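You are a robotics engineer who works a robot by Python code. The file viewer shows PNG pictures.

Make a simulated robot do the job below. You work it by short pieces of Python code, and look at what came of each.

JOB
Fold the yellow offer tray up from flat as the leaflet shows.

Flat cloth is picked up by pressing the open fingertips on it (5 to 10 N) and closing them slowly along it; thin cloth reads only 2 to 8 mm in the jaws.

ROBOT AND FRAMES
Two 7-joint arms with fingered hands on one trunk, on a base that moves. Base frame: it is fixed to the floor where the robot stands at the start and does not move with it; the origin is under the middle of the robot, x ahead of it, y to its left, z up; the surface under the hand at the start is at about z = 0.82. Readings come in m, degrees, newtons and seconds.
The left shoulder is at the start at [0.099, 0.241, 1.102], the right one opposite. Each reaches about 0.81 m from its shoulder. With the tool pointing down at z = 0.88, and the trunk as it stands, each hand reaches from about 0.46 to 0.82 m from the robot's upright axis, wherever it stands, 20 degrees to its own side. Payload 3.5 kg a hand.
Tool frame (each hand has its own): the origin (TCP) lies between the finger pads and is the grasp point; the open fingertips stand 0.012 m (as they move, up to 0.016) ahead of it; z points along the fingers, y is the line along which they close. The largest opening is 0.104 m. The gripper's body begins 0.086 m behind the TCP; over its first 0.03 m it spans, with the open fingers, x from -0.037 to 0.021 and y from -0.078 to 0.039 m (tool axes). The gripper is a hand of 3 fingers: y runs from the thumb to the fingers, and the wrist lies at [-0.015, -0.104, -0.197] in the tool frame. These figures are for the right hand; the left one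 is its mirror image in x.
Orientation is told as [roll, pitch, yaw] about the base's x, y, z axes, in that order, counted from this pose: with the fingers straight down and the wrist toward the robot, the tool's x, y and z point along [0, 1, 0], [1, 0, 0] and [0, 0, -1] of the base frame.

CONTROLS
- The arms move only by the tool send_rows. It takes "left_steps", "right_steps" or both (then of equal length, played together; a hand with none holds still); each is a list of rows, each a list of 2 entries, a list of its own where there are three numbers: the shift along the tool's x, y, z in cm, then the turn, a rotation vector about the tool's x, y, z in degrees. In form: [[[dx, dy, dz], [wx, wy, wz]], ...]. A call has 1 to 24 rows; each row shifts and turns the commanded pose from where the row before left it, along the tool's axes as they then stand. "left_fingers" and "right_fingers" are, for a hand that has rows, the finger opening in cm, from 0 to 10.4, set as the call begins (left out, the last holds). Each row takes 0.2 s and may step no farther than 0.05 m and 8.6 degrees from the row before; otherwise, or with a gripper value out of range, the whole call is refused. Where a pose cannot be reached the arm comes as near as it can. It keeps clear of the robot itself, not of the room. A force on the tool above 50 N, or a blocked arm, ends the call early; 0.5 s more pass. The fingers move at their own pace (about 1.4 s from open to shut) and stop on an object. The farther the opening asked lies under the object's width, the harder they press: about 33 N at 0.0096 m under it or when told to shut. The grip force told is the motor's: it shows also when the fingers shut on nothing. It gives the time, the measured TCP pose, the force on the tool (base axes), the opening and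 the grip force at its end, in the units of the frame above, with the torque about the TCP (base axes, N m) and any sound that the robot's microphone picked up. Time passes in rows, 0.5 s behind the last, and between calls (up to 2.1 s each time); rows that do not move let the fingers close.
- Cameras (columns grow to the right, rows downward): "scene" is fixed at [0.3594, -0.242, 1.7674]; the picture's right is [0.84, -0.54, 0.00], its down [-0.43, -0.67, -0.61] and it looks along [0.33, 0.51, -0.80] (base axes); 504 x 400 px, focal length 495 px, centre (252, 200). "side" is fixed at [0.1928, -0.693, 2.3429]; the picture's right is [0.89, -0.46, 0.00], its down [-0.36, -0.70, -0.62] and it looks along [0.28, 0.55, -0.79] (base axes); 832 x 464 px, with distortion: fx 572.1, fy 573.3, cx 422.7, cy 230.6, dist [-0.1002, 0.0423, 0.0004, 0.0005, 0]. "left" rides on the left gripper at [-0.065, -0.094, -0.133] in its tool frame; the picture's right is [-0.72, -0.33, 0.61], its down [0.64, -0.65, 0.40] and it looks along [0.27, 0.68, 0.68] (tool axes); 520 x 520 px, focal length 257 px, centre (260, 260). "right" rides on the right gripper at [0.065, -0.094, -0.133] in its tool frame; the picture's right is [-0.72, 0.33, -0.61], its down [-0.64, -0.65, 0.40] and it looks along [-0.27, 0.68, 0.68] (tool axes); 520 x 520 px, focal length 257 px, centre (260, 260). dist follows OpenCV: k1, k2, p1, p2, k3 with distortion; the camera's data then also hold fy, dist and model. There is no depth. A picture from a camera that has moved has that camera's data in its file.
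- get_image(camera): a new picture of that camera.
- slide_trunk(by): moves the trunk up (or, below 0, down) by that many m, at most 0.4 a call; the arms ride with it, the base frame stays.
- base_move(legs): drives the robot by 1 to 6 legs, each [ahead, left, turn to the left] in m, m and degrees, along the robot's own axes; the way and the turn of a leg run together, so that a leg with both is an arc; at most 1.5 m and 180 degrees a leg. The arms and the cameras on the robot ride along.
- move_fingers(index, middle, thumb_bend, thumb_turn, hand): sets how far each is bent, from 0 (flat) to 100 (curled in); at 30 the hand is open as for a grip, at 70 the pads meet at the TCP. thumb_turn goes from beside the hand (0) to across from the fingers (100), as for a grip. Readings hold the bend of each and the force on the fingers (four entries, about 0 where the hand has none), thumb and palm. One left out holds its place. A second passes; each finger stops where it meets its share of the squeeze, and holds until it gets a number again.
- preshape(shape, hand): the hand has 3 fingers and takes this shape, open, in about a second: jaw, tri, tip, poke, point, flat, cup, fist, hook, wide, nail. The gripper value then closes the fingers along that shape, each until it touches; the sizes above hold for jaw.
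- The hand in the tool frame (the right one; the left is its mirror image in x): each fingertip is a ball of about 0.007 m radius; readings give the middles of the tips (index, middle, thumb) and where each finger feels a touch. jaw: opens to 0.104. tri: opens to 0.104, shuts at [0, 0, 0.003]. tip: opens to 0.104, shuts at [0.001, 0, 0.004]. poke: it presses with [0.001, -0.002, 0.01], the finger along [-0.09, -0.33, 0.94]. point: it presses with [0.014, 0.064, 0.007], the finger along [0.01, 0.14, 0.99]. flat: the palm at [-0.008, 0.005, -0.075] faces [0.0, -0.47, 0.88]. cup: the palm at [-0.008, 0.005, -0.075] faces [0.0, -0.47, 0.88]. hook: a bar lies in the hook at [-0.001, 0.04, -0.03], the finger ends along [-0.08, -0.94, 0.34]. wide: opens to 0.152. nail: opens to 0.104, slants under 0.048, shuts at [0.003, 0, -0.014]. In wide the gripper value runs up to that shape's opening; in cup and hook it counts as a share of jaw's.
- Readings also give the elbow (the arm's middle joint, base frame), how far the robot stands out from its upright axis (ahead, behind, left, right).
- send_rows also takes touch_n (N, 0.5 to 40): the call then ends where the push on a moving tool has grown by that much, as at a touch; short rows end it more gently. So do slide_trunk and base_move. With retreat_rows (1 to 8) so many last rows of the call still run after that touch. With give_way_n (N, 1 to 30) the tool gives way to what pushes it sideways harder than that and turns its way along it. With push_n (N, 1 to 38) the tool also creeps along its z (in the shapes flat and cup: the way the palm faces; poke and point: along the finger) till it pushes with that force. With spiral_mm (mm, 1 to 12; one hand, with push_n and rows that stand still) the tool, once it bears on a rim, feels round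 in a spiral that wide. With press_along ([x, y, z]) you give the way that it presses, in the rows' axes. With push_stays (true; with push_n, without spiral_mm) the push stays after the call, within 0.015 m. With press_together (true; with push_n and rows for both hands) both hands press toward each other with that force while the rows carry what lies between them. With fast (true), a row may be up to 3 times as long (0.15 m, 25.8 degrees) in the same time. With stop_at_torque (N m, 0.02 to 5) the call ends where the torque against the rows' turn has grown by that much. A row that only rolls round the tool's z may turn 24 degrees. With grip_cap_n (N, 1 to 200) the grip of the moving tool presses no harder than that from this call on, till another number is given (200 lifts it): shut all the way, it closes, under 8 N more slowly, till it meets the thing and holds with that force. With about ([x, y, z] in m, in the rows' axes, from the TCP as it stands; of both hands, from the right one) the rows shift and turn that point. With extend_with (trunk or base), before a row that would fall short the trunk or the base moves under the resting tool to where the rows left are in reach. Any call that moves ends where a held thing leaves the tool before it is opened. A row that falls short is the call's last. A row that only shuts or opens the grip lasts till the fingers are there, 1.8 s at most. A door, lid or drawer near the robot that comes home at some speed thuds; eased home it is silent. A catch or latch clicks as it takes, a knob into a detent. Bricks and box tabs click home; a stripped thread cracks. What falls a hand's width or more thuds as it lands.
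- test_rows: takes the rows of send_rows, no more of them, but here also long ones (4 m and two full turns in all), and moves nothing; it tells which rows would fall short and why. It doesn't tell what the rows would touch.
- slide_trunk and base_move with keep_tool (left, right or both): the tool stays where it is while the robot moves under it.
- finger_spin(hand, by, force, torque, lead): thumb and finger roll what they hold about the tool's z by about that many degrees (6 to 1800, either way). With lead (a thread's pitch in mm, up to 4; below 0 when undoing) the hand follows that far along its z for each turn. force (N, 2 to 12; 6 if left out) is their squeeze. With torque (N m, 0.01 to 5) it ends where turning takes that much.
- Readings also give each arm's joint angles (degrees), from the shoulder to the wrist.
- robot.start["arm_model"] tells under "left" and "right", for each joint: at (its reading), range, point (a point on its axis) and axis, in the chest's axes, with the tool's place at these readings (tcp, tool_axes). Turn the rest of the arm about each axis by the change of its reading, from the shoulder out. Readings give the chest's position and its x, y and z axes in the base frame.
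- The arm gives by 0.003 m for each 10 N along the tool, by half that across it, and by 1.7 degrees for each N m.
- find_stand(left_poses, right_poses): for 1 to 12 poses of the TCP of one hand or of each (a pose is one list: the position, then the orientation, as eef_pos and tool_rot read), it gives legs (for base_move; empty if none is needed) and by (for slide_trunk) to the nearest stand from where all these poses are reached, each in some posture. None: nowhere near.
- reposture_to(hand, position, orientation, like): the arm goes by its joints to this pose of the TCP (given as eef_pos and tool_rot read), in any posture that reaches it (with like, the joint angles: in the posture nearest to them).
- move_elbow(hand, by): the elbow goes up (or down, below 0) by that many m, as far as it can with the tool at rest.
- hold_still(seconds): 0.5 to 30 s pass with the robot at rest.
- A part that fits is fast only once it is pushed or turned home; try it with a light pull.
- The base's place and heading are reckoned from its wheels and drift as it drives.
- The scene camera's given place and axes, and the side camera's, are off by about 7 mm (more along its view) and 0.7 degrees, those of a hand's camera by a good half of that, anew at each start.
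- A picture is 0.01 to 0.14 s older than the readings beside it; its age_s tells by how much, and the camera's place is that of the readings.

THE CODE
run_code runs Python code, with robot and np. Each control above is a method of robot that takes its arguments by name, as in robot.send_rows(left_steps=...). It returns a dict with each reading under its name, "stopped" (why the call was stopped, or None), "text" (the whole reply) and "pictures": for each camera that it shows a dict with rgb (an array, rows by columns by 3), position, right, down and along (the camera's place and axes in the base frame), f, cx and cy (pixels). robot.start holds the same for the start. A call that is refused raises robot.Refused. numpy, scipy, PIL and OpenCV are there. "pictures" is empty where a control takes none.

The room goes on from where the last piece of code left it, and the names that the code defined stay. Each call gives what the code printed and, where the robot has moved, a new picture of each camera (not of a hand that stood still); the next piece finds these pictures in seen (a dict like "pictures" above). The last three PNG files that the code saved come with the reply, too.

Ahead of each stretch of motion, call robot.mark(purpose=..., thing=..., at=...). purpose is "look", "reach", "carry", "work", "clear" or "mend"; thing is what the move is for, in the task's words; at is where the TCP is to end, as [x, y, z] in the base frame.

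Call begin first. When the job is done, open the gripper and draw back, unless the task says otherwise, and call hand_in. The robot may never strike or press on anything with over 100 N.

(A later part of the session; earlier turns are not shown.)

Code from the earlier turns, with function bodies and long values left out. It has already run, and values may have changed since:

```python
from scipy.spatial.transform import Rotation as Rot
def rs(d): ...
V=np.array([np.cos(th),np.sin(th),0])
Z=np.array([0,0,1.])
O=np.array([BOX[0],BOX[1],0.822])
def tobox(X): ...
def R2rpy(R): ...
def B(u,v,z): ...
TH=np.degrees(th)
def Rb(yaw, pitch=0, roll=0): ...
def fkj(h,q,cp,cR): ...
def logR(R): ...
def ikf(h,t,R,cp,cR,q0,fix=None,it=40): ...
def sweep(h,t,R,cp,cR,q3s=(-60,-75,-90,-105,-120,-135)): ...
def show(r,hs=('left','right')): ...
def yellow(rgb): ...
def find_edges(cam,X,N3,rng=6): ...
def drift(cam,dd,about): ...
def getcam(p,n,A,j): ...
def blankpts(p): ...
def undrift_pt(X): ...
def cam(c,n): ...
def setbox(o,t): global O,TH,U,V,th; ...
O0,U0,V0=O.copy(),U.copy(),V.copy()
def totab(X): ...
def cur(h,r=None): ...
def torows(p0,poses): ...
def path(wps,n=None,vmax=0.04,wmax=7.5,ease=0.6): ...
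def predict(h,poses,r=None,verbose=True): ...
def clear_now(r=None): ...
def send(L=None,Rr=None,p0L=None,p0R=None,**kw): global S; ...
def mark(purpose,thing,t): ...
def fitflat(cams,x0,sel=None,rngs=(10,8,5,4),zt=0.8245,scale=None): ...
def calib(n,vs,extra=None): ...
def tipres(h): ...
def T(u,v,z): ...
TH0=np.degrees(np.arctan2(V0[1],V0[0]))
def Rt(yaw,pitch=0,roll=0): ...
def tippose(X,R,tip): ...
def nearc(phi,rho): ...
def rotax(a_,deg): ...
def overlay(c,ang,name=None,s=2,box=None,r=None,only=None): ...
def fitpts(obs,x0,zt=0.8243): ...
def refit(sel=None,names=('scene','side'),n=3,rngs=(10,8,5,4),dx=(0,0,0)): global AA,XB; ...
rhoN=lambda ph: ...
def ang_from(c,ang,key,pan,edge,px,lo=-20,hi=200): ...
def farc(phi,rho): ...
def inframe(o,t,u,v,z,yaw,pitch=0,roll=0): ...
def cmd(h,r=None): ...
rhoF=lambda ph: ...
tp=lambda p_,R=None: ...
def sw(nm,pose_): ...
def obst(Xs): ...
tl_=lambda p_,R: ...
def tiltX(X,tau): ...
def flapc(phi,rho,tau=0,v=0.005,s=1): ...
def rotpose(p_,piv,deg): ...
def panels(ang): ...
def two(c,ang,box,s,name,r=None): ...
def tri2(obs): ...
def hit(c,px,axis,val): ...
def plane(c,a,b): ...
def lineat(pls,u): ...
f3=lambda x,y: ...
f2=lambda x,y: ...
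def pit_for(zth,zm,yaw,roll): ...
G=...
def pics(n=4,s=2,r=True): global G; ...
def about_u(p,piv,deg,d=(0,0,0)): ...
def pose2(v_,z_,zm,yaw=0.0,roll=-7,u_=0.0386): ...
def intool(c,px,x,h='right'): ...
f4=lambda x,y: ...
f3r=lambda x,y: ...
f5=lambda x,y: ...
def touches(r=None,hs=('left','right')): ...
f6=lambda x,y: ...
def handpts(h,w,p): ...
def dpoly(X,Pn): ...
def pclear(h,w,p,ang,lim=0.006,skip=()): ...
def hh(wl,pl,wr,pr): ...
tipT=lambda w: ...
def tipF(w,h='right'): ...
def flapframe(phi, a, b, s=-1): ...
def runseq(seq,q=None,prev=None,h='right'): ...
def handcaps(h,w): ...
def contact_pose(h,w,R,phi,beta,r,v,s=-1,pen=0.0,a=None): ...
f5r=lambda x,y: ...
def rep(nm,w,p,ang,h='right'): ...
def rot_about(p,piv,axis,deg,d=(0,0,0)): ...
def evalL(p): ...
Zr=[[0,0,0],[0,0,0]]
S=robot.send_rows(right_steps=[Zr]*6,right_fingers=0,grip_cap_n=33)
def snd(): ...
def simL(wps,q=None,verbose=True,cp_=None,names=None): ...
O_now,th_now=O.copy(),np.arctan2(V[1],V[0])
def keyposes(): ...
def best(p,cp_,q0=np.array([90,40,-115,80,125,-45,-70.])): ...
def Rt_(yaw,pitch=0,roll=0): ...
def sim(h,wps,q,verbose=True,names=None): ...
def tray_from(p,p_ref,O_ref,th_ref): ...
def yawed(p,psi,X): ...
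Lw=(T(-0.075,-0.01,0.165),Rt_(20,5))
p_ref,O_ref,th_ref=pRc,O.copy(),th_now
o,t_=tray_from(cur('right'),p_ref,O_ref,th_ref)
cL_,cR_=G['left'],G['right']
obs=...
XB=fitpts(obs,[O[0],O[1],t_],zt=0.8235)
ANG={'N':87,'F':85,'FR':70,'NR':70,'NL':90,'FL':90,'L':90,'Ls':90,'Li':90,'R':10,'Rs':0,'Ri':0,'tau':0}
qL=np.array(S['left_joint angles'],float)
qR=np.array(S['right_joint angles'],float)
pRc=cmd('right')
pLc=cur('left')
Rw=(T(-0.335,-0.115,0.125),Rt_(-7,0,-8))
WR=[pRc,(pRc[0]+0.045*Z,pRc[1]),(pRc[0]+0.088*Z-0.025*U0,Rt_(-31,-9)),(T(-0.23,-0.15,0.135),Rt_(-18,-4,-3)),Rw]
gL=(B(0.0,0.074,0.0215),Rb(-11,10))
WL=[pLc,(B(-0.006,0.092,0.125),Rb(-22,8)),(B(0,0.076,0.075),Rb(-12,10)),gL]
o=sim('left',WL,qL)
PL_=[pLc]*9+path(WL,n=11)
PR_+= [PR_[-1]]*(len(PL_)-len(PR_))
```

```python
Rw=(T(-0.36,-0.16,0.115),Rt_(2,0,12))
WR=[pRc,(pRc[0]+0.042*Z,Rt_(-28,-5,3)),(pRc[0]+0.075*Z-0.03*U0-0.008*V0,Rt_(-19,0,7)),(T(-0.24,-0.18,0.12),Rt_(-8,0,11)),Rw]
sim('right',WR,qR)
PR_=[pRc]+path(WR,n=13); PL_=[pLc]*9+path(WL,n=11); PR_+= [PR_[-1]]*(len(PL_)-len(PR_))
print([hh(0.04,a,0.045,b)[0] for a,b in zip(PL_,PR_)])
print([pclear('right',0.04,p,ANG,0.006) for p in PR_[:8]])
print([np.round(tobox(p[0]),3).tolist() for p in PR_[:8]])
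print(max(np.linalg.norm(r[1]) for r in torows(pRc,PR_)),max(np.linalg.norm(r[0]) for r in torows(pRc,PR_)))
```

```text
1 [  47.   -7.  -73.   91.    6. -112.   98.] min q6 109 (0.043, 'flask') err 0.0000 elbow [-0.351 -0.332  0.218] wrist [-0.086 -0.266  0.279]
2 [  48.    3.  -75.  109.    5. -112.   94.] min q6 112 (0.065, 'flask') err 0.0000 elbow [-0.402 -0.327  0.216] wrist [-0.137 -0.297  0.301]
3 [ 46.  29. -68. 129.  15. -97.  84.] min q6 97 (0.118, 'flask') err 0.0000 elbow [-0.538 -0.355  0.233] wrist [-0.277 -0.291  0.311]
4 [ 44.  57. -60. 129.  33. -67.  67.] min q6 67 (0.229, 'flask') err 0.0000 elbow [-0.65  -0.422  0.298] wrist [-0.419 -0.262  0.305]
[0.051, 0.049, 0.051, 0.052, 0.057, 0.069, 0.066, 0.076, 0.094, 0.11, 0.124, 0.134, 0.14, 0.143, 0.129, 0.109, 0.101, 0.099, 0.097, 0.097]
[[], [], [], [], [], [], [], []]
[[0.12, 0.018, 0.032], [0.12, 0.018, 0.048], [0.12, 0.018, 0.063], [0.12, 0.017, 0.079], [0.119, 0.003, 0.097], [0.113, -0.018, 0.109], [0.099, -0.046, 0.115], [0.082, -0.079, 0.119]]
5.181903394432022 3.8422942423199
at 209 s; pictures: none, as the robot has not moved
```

```python
mark('reach','far long wall of the tray',gL[0])
send(L=PL_,Rr=PR_,p0L=pLc,p0R=pRc,right_fingers=4.5)
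show(S); touches(); snd(); clear_now(S); pics()
```

```text
t 215.2 stopped: None | sound: []
left tcp [-0.0008  0.0727  0.0231] rot [0.0, -10.1, 68.3] F(uvz) [-1.  -0.4  0.8] w 0.0392 bend [55.0, 55.0, 54.0, 100.0] ff [0.1, 0.0, 0.0, 0.1, 0.1, 0.0]
   tips [[-0.0115, 0.0987, 0.0238], [0.0048, 0.1019, 0.0247], [0.0043, 0.0466, 0.0152]] q [75.3, -2.7, -110.0, 61.5, 44.5, -96.1, 133.8]
right tcp [ 0.0006 -0.2108  0.1161] rot [11.7, 0.4, 15.3] F(uvz) [ 0.8 -0.1 -0.1] w 0.0446 bend [52.0, 53.0, 54.0, 100.0] ff [0.0, 0.0, 0.0, 0.0, 0.1, 0.1]
   tips [[-0.0228, -0.1918, 0.1135], [-0.0297, -0.2072, 0.1095], [0.027, -0.2233, 0.1135]] q [58.1, 60.4, -76.3, 129.0, 33.2, -62.3, 75.5]
chest [0.2239, -0.2123, 1.2583] [0.978, 0.1886, -0.0891] robot [0.1937, -0.2151, 10.7] out [0.568, 0.24, 0.298, 0.554] trunk [-0.352, 0.402]
left touch [] tool tips [[-0.0056, 0.0273, 0.0042], [0.011, 0.0275, 0.0033], [0.0, -0.0275, 0.0031]] []
right touch [] tool tips [[0.0062, 0.0294, 0.0037], [-0.0111, 0.0288, 0.0042], [-0.0002, -0.0292, 0.0028]] []
grip 0.0 0.0 []
left clear {'flask': 0.04} elbow [ 0.0227 -0.2384  0.3271]
right clear {} elbow [-0.6581 -0.4078  0.3334]
at 215 s; pictures: scene, right, left, side, c.png, d.png
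```

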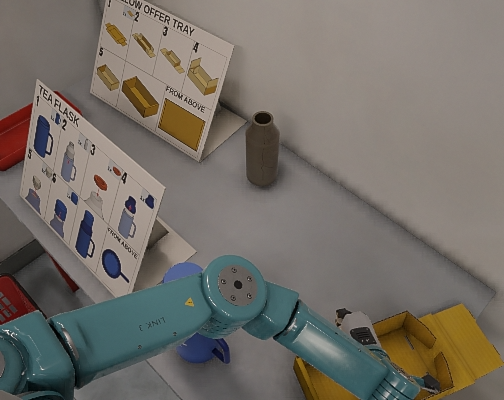

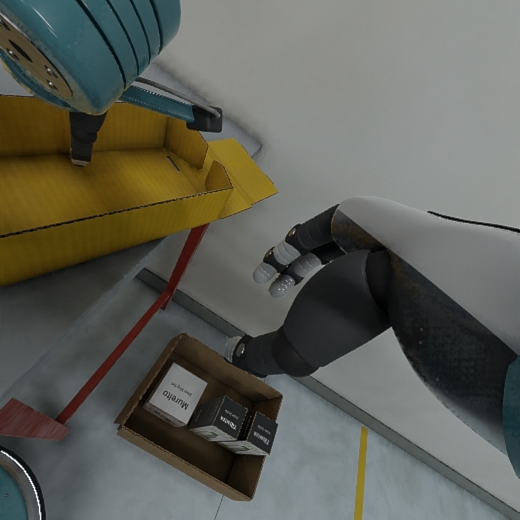

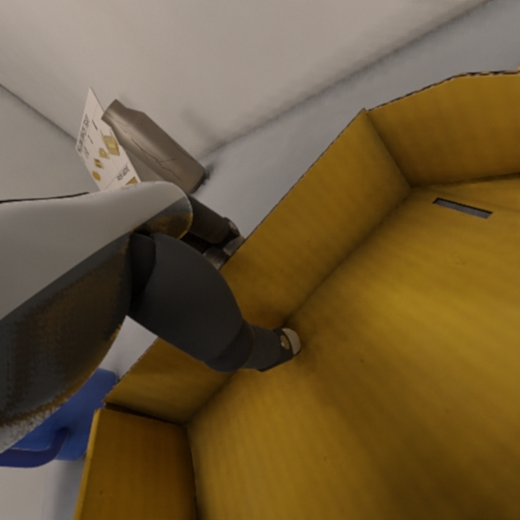

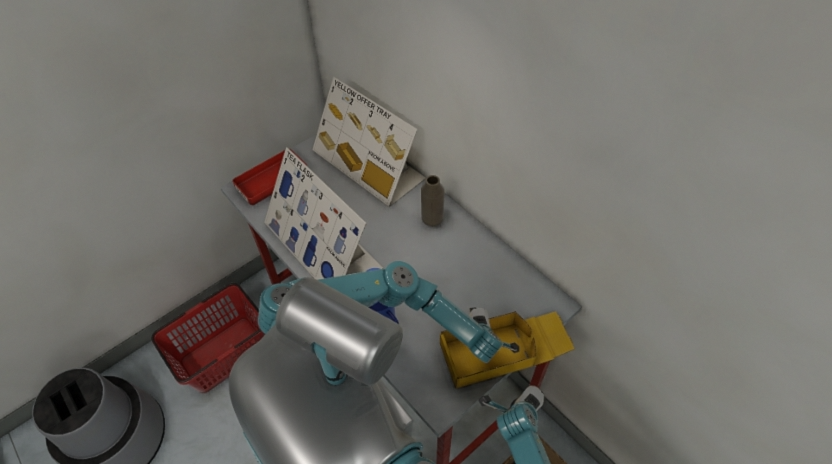

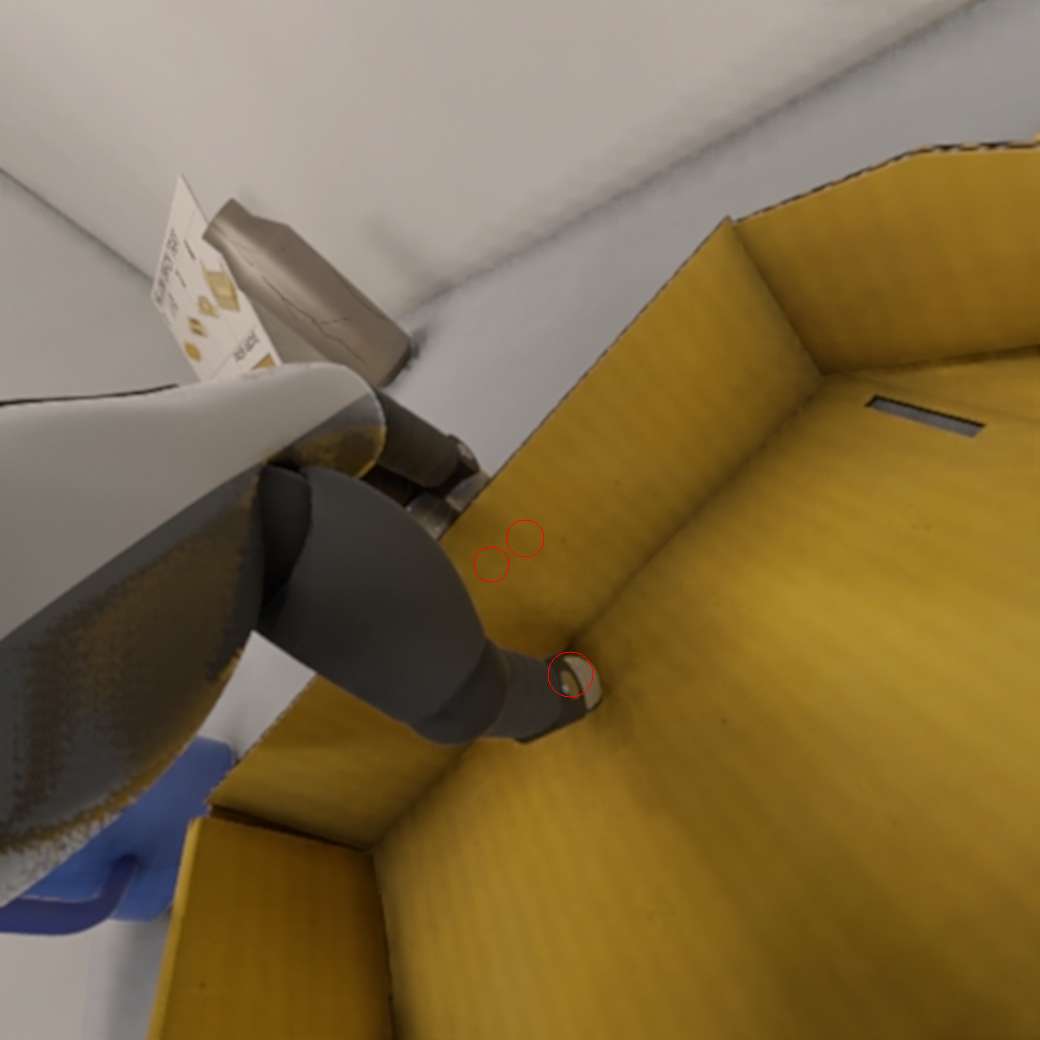

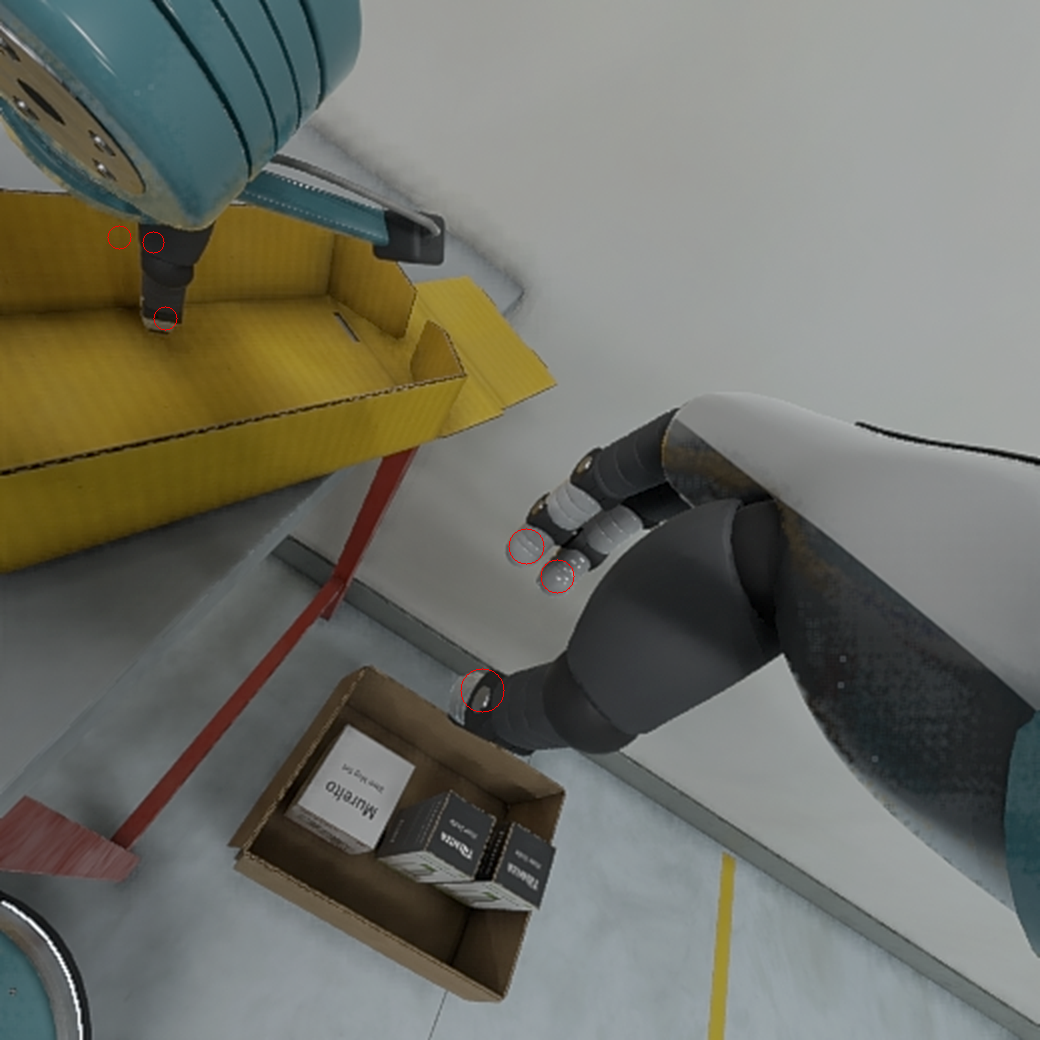

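```python
cp=np.array(S['chest position']); cR=np.array(S['chest axes']).T
qL=np.array(S['left_joint angles'],float)
pLc=cur('left'); print(totab(pLc[0]))
for X,y_ in [((-0.11,-0.04),30),((-0.125,-0.035),5),((-0.135,-0.03),-20),((-0.15,-0.03),-20),((-0.135,-0.01),-20)]:
    print(X,y_); print(sweep('left',T(X[0],X[1],0.021),Rt_(y_,10),cp,cR,q3s=(-105,-115,-125,-135,-145)))
```

```text
[-0.1042 -0.0443  0.0231]
(-0.11, -0.04) 30
[(0.006, 'flask', array([  72,    9, -105,   78,   26,  -89,  119]), array([0.25, 0.16, 0.31])), (0.033, 'flask', array([  79,    6, -115,   79,   34,  -85,  125]), array([0.24, 0.16, 0.34])), (0.062, 'flask', array([  85,    3, -125,   78,   43,  -80,  131]), array([0.22, 0.14, 0.36])), (0.091, 'flask', array([  91,   -2, -135,   78,   51,  -74,  137]), array([0.21, 0.12, 0.39])), (0.116, 'flask', array([  96,   -8, -145,   78,   59,  -67,  142]), array([0.2 , 0.1 , 0.42]))]
(-0.125, -0.035) 5
[(-0.009, 'flask', array([  72,   17, -105,   87,   17,  -72,  103]), array([0.27, 0.2 , 0.31])), (0.014, 'flask', array([  79,   14, -115,   87,   22,  -69,  111]), array([0.26, 0.19, 0.34])), (0.039, 'flask', array([  85,   11, -125,   87,   27,  -66,  119]), array([0.24, 0.18, 0.37])), (0.066, 'flask', array([  92,    6, -135,   87,   32,  -62,  127]), array([0.23, 0.16, 0.4 ])), (0.089, 'flask', array([  97,   -1, -145,   87,   37,  -56,  136]), array([0.21, 0.13, 0.42]))]
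(-0.135, -0.03) -20
[(-0.016, 'flask', array([  73,   24, -105,   88,   16,  -48,   84]), array([0.29, 0.23, 0.32])), (0.001, 'flask', array([  79,   22, -115,   88,   17,  -46,   94]), array([0.28, 0.23, 0.34])), (0.019, 'flask', array([  86,   18, -125,   88,   17,  -44,  104]), array([0.26, 0.22, 0.37])), (0.039, 'flask', array([  92,   13, -135,   88,   16,  -42,  115]), array([0.24, 0.2 , 0.4 ])), (0.06, 'flask', array([  97,    7, -145,   88,   15,  -39,  128]), array([0.23, 0.17, 0.42]))]
(-0.15, -0.03) -20
[(-0.013, 'flask', array([  73,   21, -105,   86,   16,  -49,   85]), array([0.29, 0.22, 0.32])), (0.007, 'flask', array([  79,   19, -115,   86,   17,  -47,   94]), array([0.27, 0.21, 0.34])), (0.028, 'flask', array([  86,   16, -125,   86,   18,  -45,  104]), array([0.25, 0.2 , 0.37])), (0.048, 'flask', array([  92,   11, -135,   86,   18,  -42,  115]), array([0.24, 0.19, 0.4 ])), (0.069, 'flask', array([  97,    4, -145,   86,   17,  -39,  128]), array([0.22, 0.16, 0.42]))]
(-0.135, -0.01) -20
[(-0.01, 'flask', array([  74,   22, -105,   83,   19,  -45,   82]), array([0.29, 0.22, 0.32])), (0.009, 'flask', array([  80,   20, -115,   83,   19,  -43,   92]), array([0.27, 0.22, 0.35])), (0.026, 'flask', array([  86,   17, -125,   83,   19,  -40,  102]), array([0.26, 0.21, 0.37])), (0.044, 'flask', array([  92,   12, -135,   83,   18,  -38,  113]), array([0.24, 0.19, 0.4 ])), (0.063, 'flask', array([  97,    6, -145,   83,   16,  -35,  127]), array([0.23, 0.17, 0.42]))]
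at 215 s; pictures: none, as the robot has not moved
```

```python
mark('reach','far long wall of the tray',S['left_eef_pos'])
S=robot.move_elbow(hand='left',by=0.085)
show(S,('left',)); clear_now(S)
S=robot.send_rows(left_steps=[Zr,Zr],left_fingers=0,grip_cap_n=22)
show(S,('left',)); touches(hs=('left',)); snd(); clear_now(S)
qL=np.array(S['left_joint angles'],float); cp=np.array(S['chest position']); cR=np.array(S['chest axes']).T
pLc=cur('left'); psi0=R2rpy(pLc[1])[2]-TH0; zL=pLc[0][2]-0.822
WL=[pLc]+[yawed(pLc,y_,T(u_,v_,zL)) for u_,v_,y_ in [(-0.108,-0.035,30),(-0.12,-0.028,5),(-0.135,-0.025,-20)]]
_=sim('left',WL,qL)
p_ref,O_ref,th_ref=pLc,O.copy(),np.arctan2(V[1],V[0])
for p in path(WL,n=6):
    o,t_=tray_from(p,pLc,O_ref,th_ref); u_=np.array([-np.sin(t_),np.cos(t_),0]); v_=np.array([np.cos(t_),np.sin(t_),0])
    print(np.round(totab(o),3),round(np.degrees(t_)-TH0),[np.round(totab(o+a*u_+b*v_)[:2],3).tolist() for a,b in [(-0.25,0.07),(-0.25,-0.07),(0.12,0.075),(0.12,-0.075)]],hh(0.003,p,0.045,cur('right'))[0])
```

```text
t 216.5 stopped: None | sound: []
left tcp [-0.0008  0.0729  0.0216] rot [-0.2, -10.2, 68.3] F(uvz) [ 0.4  0.9 -0.5] w 0.0392 bend [55.0, 55.0, 54.0, 100.0] ff [0.1, 0.1, 0.0, 0.0, 0.1, 0.0]
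   tips [[-0.0116, 0.099, 0.0223], [0.0047, 0.1022, 0.0232], [0.0042, 0.0469, 0.0137]] q [92.0, -15.6, -145.5, 61.5, 80.7, -75.9, 144.3]
chest [0.224, -0.2127, 1.2585] [0.978, 0.1887, -0.0891] robot [0.1937, -0.2151, 10.7] out [0.569, 0.24, 0.305, 0.554] trunk [-0.352, 0.402]
left clear {} elbow [-0.035  -0.2336  0.3959]
right clear {} elbow [-0.6581 -0.4078  0.3334]
t 219.5 stopped: None | sound: []
left tcp [0.0003 0.0725 0.0223] rot [0.0, -10.1, 68.1] F(uvz) [-0.4 -1.2  0.2] w 0.0 bend [70.0, 71.0, 68.0, 100.0] ff [13.5, 6.0, 0.0, 0.0, 19.8, 0.0]
   tips [[-0.0066, 0.0746, 0.0187], [0.01, 0.0796, 0.0201], [0.0016, 0.064, 0.0189]] q [92.0, -15.4, -145.3, 61.9, 80.6, -76.0, 144.4]
chest [0.2242, -0.2124, 1.2584] [0.978, 0.1886, -0.0892] robot [0.1937, -0.2151, 10.7] out [0.561, 0.24, 0.305, 0.554] trunk [-0.352, 0.402]
left touch [[-0.0066, 0.0709, 0.0188], [0.0117, 0.075, 0.0207], [0.0011, 0.0691, 0.0187]] tool tips [[-0.0064, 0.0027, 0.0041], [0.0109, 0.0046, 0.0031], [-0.0004, -0.009, 0.0019]] [[-0.0071, -0.0008, 0.0034], [0.0117, 0.0, 0.0016], [0.0001, -0.004, 0.0029]]
grip 0.1 21.7 []
left clear {} elbow [-0.0328 -0.2312  0.3936]
right clear {} elbow [-0.6581 -0.4078  0.3334]
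1 [  97.   -9. -147.   78.   61.  -65.  143.] min q6 65 (0.12, 'flask') err 0.0000 elbow [-0.003 -0.222  0.419] wrist [-0.164 -0.162  0.198]
2 [  98.   -2. -147.   86.   37.  -54.  137.] min q6 54 (0.091, 'flask') err 0.0000 elbow [ 0.037 -0.214  0.427] wrist [-0.117 -0.166  0.198]
3 [  98.    6. -147.   87.   15.  -38.  131.] min q6 38 (0.066, 'flask') err 0.0000 elbow [ 0.075 -0.212  0.427] wrist [-0.074 -0.149  0.198]
[-0.166 -0.081  0.   ] 57 [[-0.243, 0.167], [-0.361, 0.091], [-0.037, -0.14], [-0.163, -0.222]] 0.093
[-0.158 -0.088  0.   ] 45 [[-0.287, 0.138], [-0.386, 0.038], [-0.02, -0.118], [-0.125, -0.225]] 0.095
[-0.148 -0.094  0.   ] 28 [[-0.335, 0.086], [-0.401, -0.037], [-0.007, -0.086], [-0.078, -0.218]] 0.11
[-0.138 -0.098  0.   ] 12 [[-0.367, 0.024], [-0.397, -0.113], [-0.005, -0.05], [-0.036, -0.197]] 0.134
[-0.13  -0.098  0.   ] 0 [[-0.38, -0.029], [-0.379, -0.169], [-0.01, -0.023], [-0.009, -0.173]] 0.155
[-0.124 -0.097  0.   ] -9 [[-0.382, -0.066], [-0.36, -0.204], [-0.017, -0.004], [0.006, -0.152]] 0.171
at 219 s; pictures: scene, left, side
```

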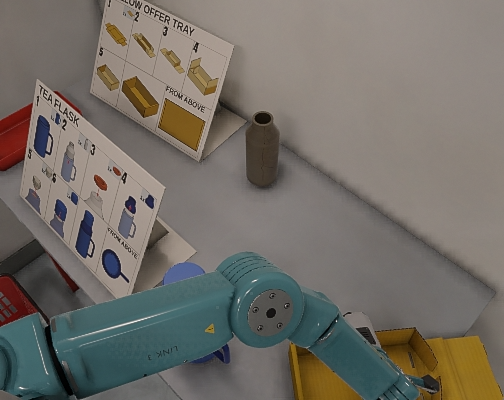

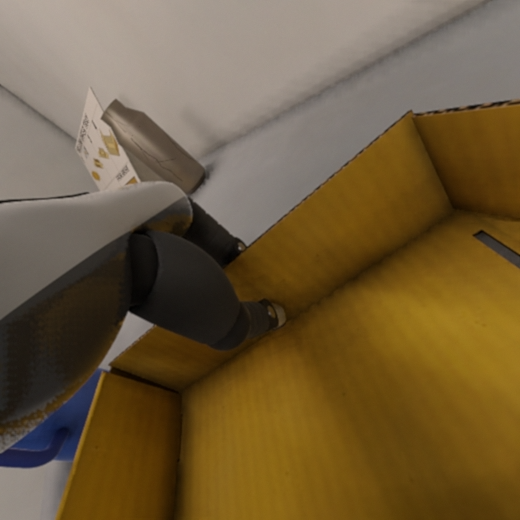

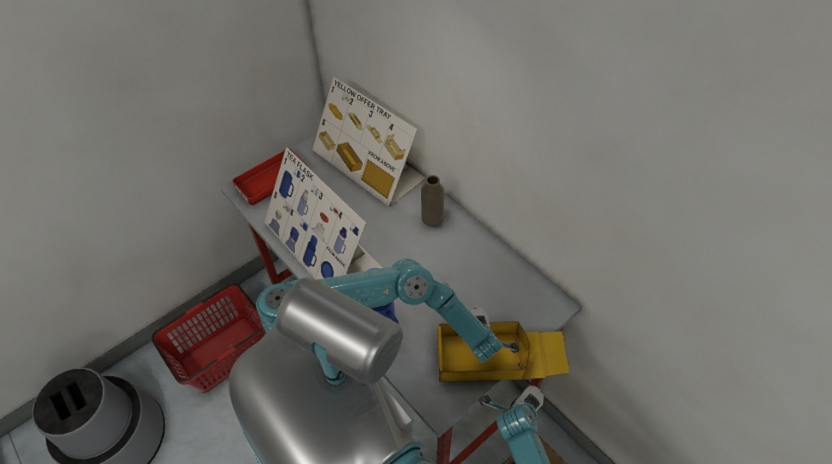

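```python
WL=[pLc]+[yawed(pLc,y_,T(u_,v_,zL+0.001)) for u_,v_,y_ in [(-0.110,-0.036,35),(-0.122,-0.031,15),(-0.136,-0.03,-4)]]
PL_=path(WL,n=10)
print(max(np.linalg.norm(r[1]) for r in torows(pLc,PL_)))
mark('carry','tray',PL_[-1][0])
send(L=PL_,p0L=pLc)
o,t_=tray_from(cur('left'),p_ref,O_ref,th_ref); 
o=cur('left')[0]+Rot.from_rotvec(np.radians(-12.6)*Z).as_matrix()@(o-cur('left')[0]); t_-=np.radians(12.6)
setbox([o[0],o[1],0.822],t_); print(totab(O),TH-TH0)
show(S); snd(); clear_now(S); pics()
```

```text
7.818471447291481
[-0.1299 -0.1036  0.    ] -5.094902032564619
t 221.9 stopped: None | sound: []
left tcp [0.0004 0.0725 0.0251] rot [-0.2, -10.2, 10.0] F(uvz) [-0.2 -0.5 -0.2] w 0.0 bend [70.0, 71.0, 68.0, 100.0] ff [13.7, 5.9, 0.1, 0.0, 19.6, 0.1]
   tips [[-0.0059, 0.076, 0.0216], [0.0106, 0.0762, 0.0231], [-0.0011, 0.0638, 0.0213]] q [88.6, 10.8, -128.4, 87.9, 25.1, -58.3, 116.9]
right tcp [-0.2359 -0.0382  0.1157] rot [11.7, 0.4, 15.3] F(uvz) [ 0.2 -0.6  0.1] w 0.0446 bend [52.0, 53.0, 54.0, 100.0] ff [0.0, 0.1, 0.1, 0.1, 0.0, 0.1]
   tips [[-0.2257, -0.0098, 0.1131], [-0.2425, -0.0084, 0.1091], [-0.239, -0.0672, 0.1131]] q [58.2, 60.4, -76.2, 129.3, 33.4, -62.6, 75.6]
chest [0.2243, -0.2116, 1.2561] [0.9779, 0.1886, -0.0904] robot [0.1937, -0.2151, 10.7] out [0.586, 0.24, 0.347, 0.554] trunk [-0.352, 0.402]
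grip 0.1 21.6 []
left clear {'flask': 0.046} elbow [ 0.0949 -0.2123  0.3812]
right clear {} elbow [-0.6591 -0.4075  0.3334]
at 222 s; pictures: scene, left, side, c.png, d.png
```

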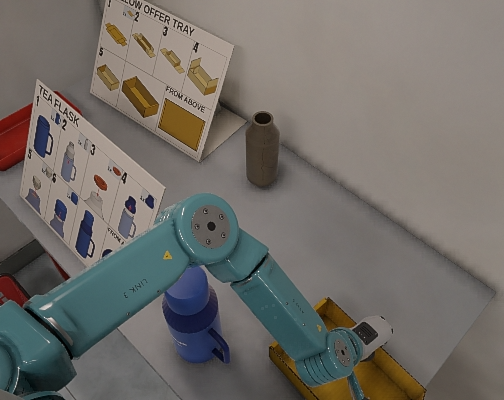

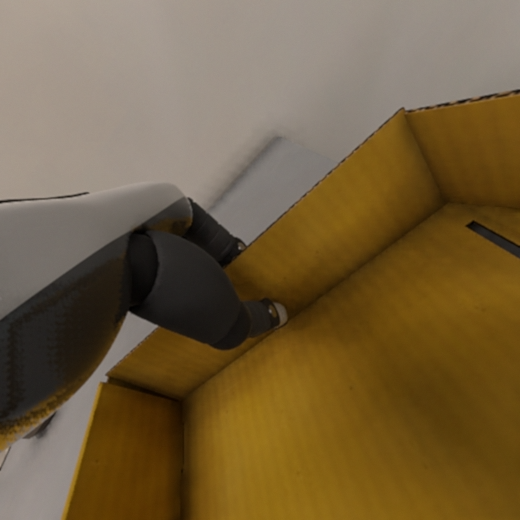

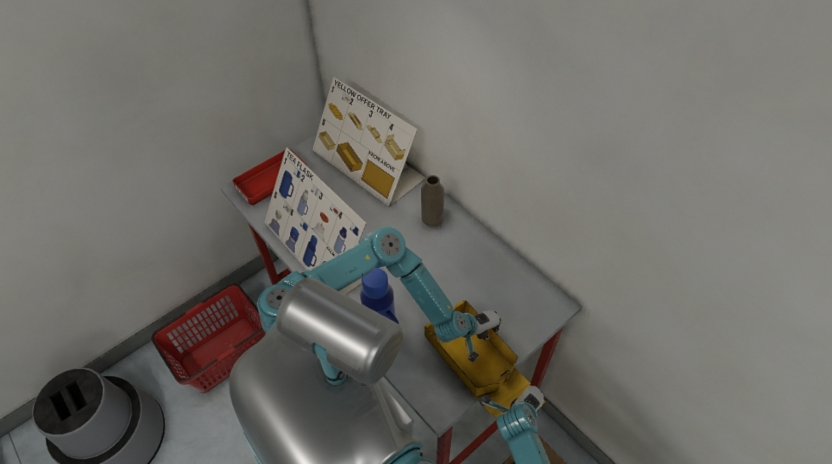

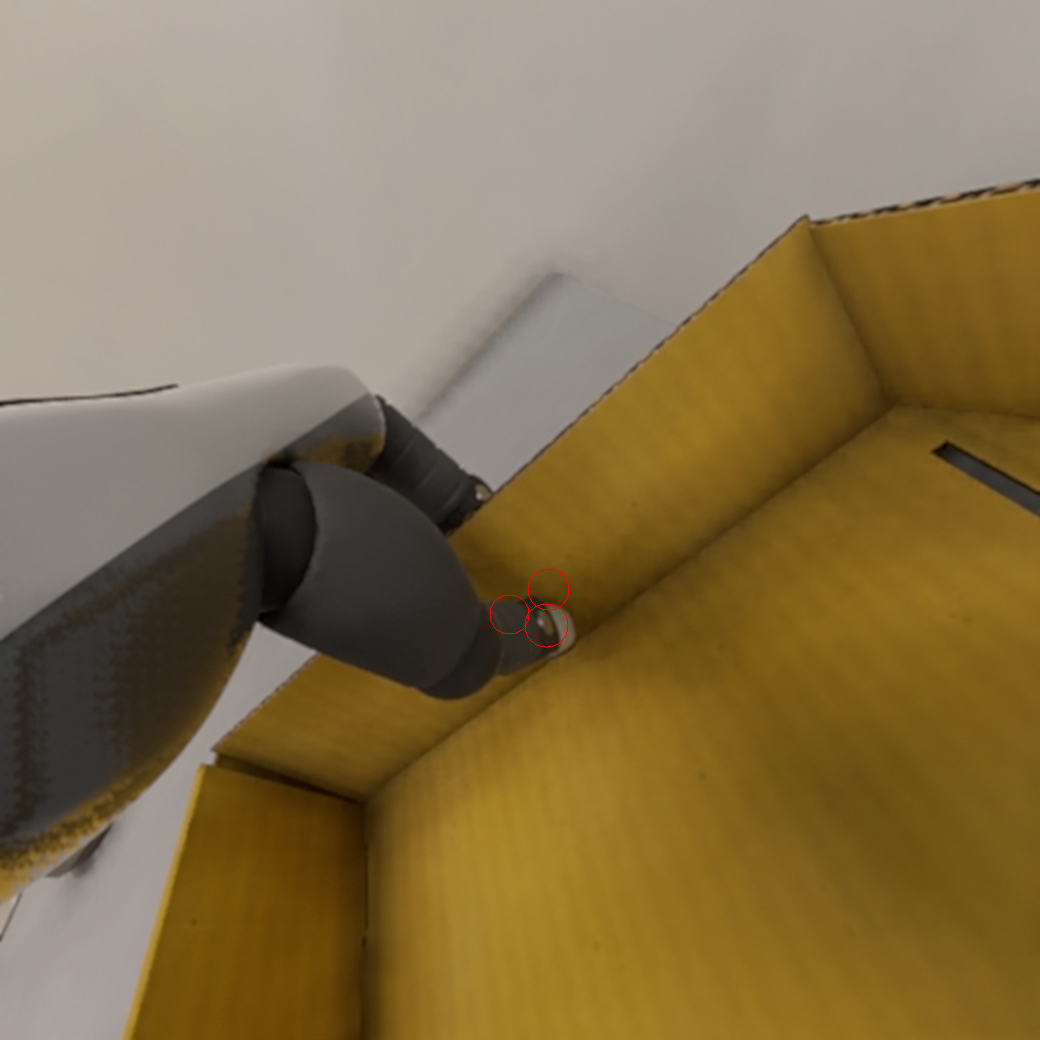

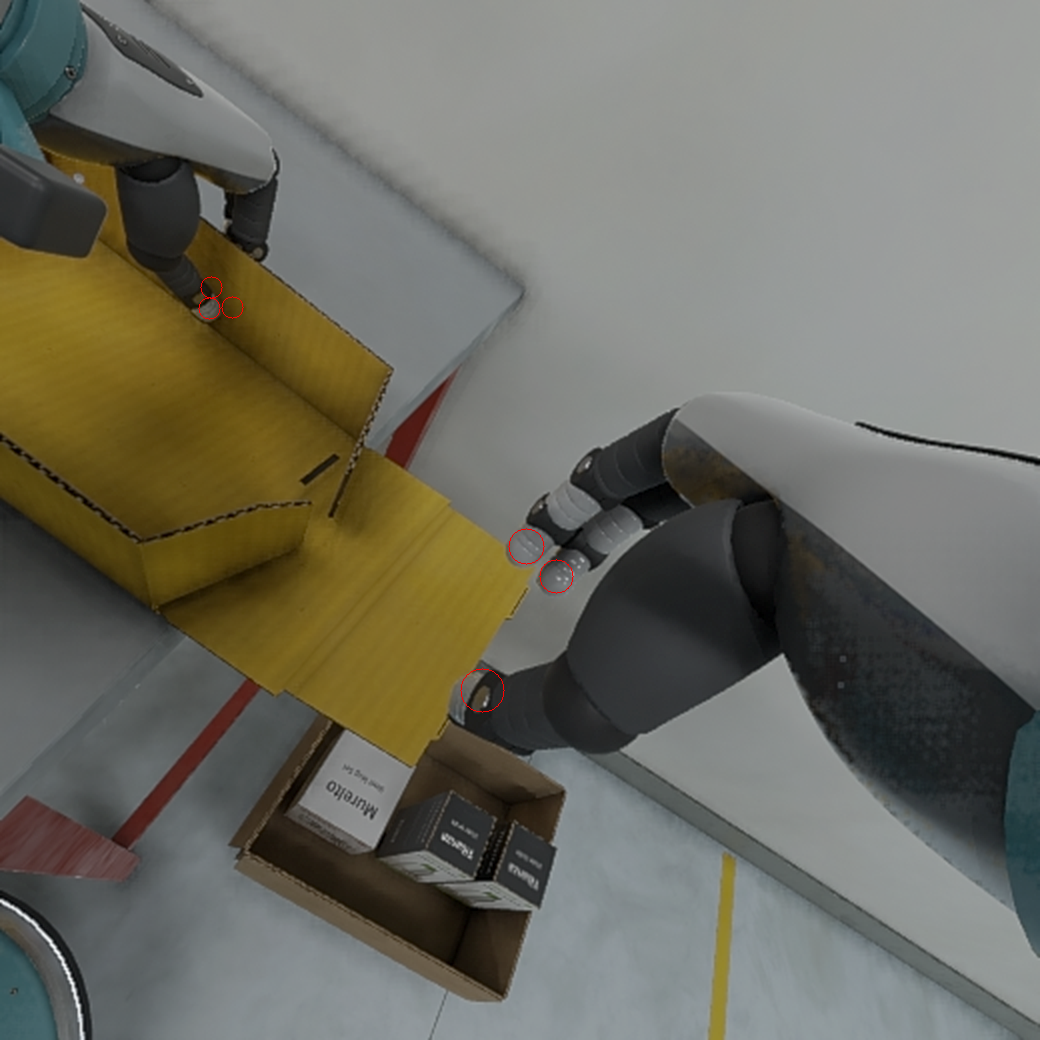

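```python
cL_,cR_=G['left'],G['right']
obs=[(cL_,(-0.1125,0.053),f2(940,448)),(cL_,(-0.1155,0.071),f2(891,405)),
     (cR_,(-0.1125,0.053),f2(337,456)),(cR_,(-0.1125,0.0235),f2(302,483)),(cR_,(-0.1185,-0.0735),f2(159,612))]
XB=fitpts(obs,[O[0],O[1],np.radians(TH)],zt=0.8235)
print(tobox([XB[0],XB[1],0.822]))
setbox([XB[0],XB[1],0.822],XB[2]); print(TH-TH0); show(S); touches(hs=('left',))
print('flap near corner',np.round(hit(cR_,f2(411,768),1,-0.069),4),'spine corner',np.round(hit(cR_,f2(276,695),1,-0.0735),4),np.round(hit(cR_,f2(451,501),1,0.0735),4))
print('N top',np.round(hit(cR_,f2(142,541),0,-0.1155),4),'NR tip top',np.round(hit(cR_,f2(311,503),2,0.048),4),'bot',np.round(hit(cR_,f2(303,548),2,0.01),4),'FR tip bot',np.round(hit(cR_,f2(332,517),2,0.01),4))
overlay(G['right'],ANG,'d.png',3,box=(0,150,330,420),r=S)
```

```text
res [-1.5 -0.5  1.5  2.3  1.   1.6  1.3  1.   0.1 -0.7] [-0.131  -0.1057  0.    ] 8.548717367019808
[-0.0014 -0.002   0.    ]
-5.063767777760663
t 221.9 stopped: None | sound: []
left tcp [0.0017 0.0744 0.0251] rot [-0.2, -10.2, 10.0] F(uvz) [-0.2 -0.5 -0.2] w 0.0 bend [70.0, 71.0, 68.0, 100.0] ff [13.7, 5.9, 0.1, 0.0, 19.6, 0.1]
   tips [[-0.0046, 0.078, 0.0216], [0.0119, 0.0782, 0.0231], [0.0003, 0.0658, 0.0213]] q [88.6, 10.8, -128.4, 87.9, 25.1, -58.3, 116.9]
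right tcp [-0.2346 -0.0363  0.1157] rot [11.7, 0.4, 15.3] F(uvz) [ 0.2 -0.6  0.1] w 0.0446 bend [52.0, 53.0, 54.0, 100.0] ff [0.0, 0.1, 0.1, 0.1, 0.0, 0.1]
   tips [[-0.2243, -0.0079, 0.1131], [-0.2411, -0.0066, 0.1091], [-0.2376, -0.0654, 0.1131]] q [58.2, 60.4, -76.2, 129.3, 33.4, -62.6, 75.6]
chest [0.2243, -0.2116, 1.2561] [0.9779, 0.1886, -0.0904] robot [0.1937, -0.2151, 10.7] out [0.586, 0.24, 0.347, 0.554] trunk [-0.352, 0.402]
left touch [[-0.0059, 0.0738, 0.0219], [0.0109, 0.0732, 0.0244], [0.0014, 0.071, 0.0207]] tool tips [[-0.0064, 0.0027, 0.0041], [0.0101, 0.0036, 0.0026], [-0.0012, -0.0092, 0.0022]] [[-0.0076, -0.0014, 0.003], [0.0092, -0.0011, 0.0005], [-0.0002, -0.0042, 0.0037]]
flap near corner [-0.2463 -0.069   0.0253] spine corner [-0.1814 -0.0735  0.0083] [-0.1801  0.0735  0.0116]
N top [-0.1155 -0.0743  0.063 ] NR tip top [-0.1375 -0.0113  0.048 ] bot [-0.1407 -0.0121  0.01  ] FR tip bot [-0.1383  0.0127  0.01  ]
at 222 s; pictures: d.png
```

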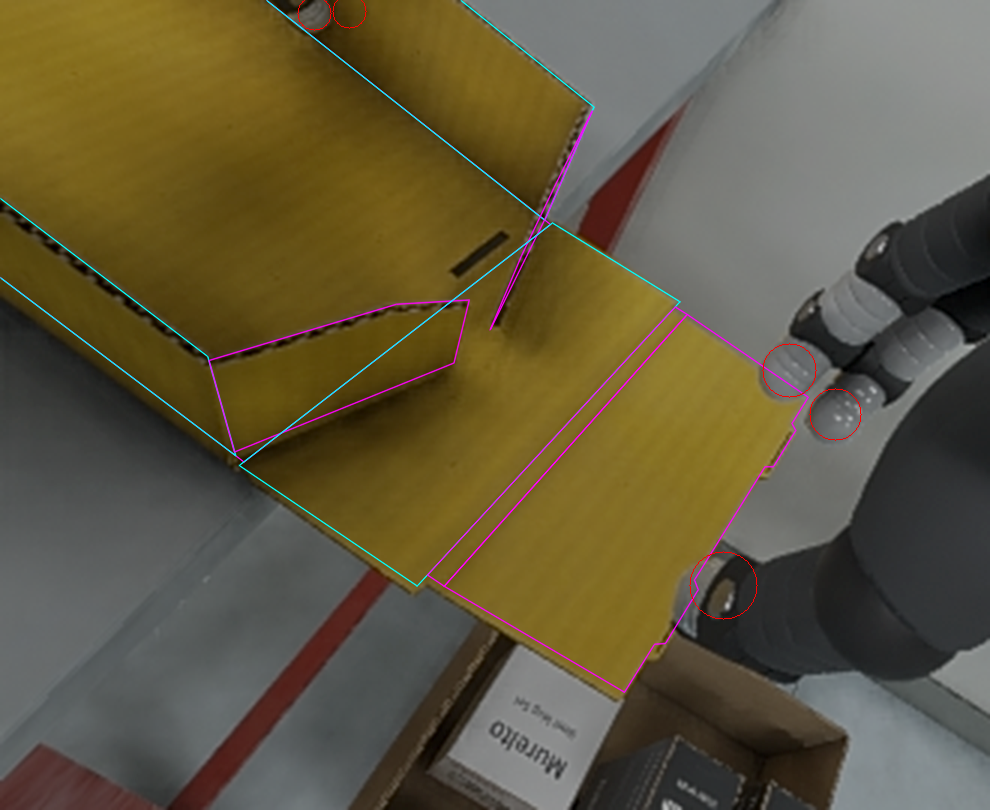

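```python
mark('work','tray (hold it down)',S['left_eef_pos'])
S=robot.move_elbow(hand='left',by=0.045)
show(S,('left',)); clear_now(S)
pLc=cur('left'); pRc=cur('right'); thL=pLc[0]+pLc[1]@np.array(S['left_fingertips'][2])
dz_=tobox(thL)[2]-0.0105+0.0055; print(dz_)
PL_=[rot_about(pLc,thL,Z,y_,d=(0,0,-dz_*f_)) for y_,f_ in [(0,0.15),(0,0.4),(0,0.7),(0,0.92),(-2,1),(-7,1),(-12,1),(-17,1),(-20,1),(-21,1)]]
RE=Rb(-6,0,12)
eR=(B(-0.157,0,0.035),RE)
PR_=path([pRc,(B(-0.185,-0.012,0.085),Rb(-2,0,12)),eR],n=10)
ANG['R']=9
print([pclear('right',0.045,p,ANG,0.006) for p in PR_[-4:]],hh(0.003,PL_[-1],0.045,(B(-0.104,0,0.035),RE)))
predict('left',PL_)
mark('reach','ears at the open end',eR[0])
send(L=PL_,Rr=PR_,p0L=pLc,p0R=pRc,left_fingers=0,grip_cap_n=7)
show(S); touches(); snd(); clear_now(S); pics()
```

```text
t 222.8 stopped: None | sound: []
left tcp [0.0014 0.0753 0.0237] rot [-0.3, -10.1, 10.1] F(uvz) [ 0.1 -0.2  0.9] w 0.0 bend [70.0, 71.0, 68.0, 100.0] ff [13.5, 7.0, 0.1, 0.1, 20.6, 0.1]
   tips [[-0.005, 0.0788, 0.0202], [0.014, 0.0792, 0.0225], [-0.0001, 0.0667, 0.0199]] q [96.9, 1.8, -143.4, 87.4, 29.7, -51.8, 131.5]
chest [0.2236, -0.2114, 1.2581] [0.978, 0.1886, -0.0892] robot [0.1937, -0.2151, 10.7] out [0.586, 0.24, 0.306, 0.554] trunk [-0.352, 0.402]
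left clear {'flask': 0.08} elbow [ 0.053  -0.2118  0.4187]
right clear {} elbow [-0.6571 -0.407   0.3361]
0.0149
[[], [], [], []] (0.016, 'cam', 'cam')
left rows 10 min clear 0.051 flask at 9 max ik err 0.0001 end q [  95.    7. -146.   85.    9.  -35.  130.] elbow [ 0.0824 -0.2127  0.412 ]
t 225.3 stopped: None | sound: []
left tcp [-0.001   0.0756  0.014 ] rot [-0.5, -10.1, -10.8] F(uvz) [ 0.6 -0.5  9.4] w 0.0034 bend [70.0, 71.0, 67.0, 100.0] ff [8.4, 0.0, 0.1, 0.2, 10.9, 0.0]
   tips [[-0.0089, 0.0786, 0.0098], [0.0076, 0.0834, 0.0128], [-0.0011, 0.0655, 0.0103]] q [85.9, 18.0, -126.3, 86.3, 14.3, -38.6, 103.5]
right tcp [-0.1552 -0.0014  0.035 ] rot [12.3, 0.2, 2.8] F(uvz) [ 0.1  0.6 -1.1] w 0.0446 bend [52.0, 53.0, 54.0, 100.0] ff [0.1, 0.0, 0.0, 0.0, 0.0, 0.0]
   tips [[-0.1513, 0.0285, 0.0326], [-0.1679, 0.0262, 0.0284], [-0.1518, -0.0304, 0.0323]] q [51.3, 36.8, -79.0, 110.5, 15.9, -71.4, 90.9]
chest [0.2234, -0.2124, 1.2572] [0.978, 0.1886, -0.0895] robot [0.1937, -0.2151, 10.7] out [0.591, 0.24, 0.387, 0.463] trunk [-0.352, 0.402]
left touch [[-0.0077, 0.0744, 0.0121], None, [-0.0013, 0.07, 0.0091]] tool tips [[-0.0064, 0.0046, 0.0051], [0.0107, 0.0042, 0.0019], [-0.0034, -0.0101, 0.002]] [[-0.0067, 0.0007, 0.0021], None, [-0.0021, -0.006, 0.0039]]
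right touch [] tool tips [[0.0062, 0.0294, 0.0037], [-0.0111, 0.0288, 0.0042], [-0.0002, -0.0292, 0.0028]] []
grip 0.0 6.8 []
left clear {'flask': 0.016} elbow [ 0.1344 -0.2254  0.3662]
right clear {} elbow [-0.5714 -0.3536  0.2592]
at 225 s; pictures: scene, right, left, side, c.png, d.png
```

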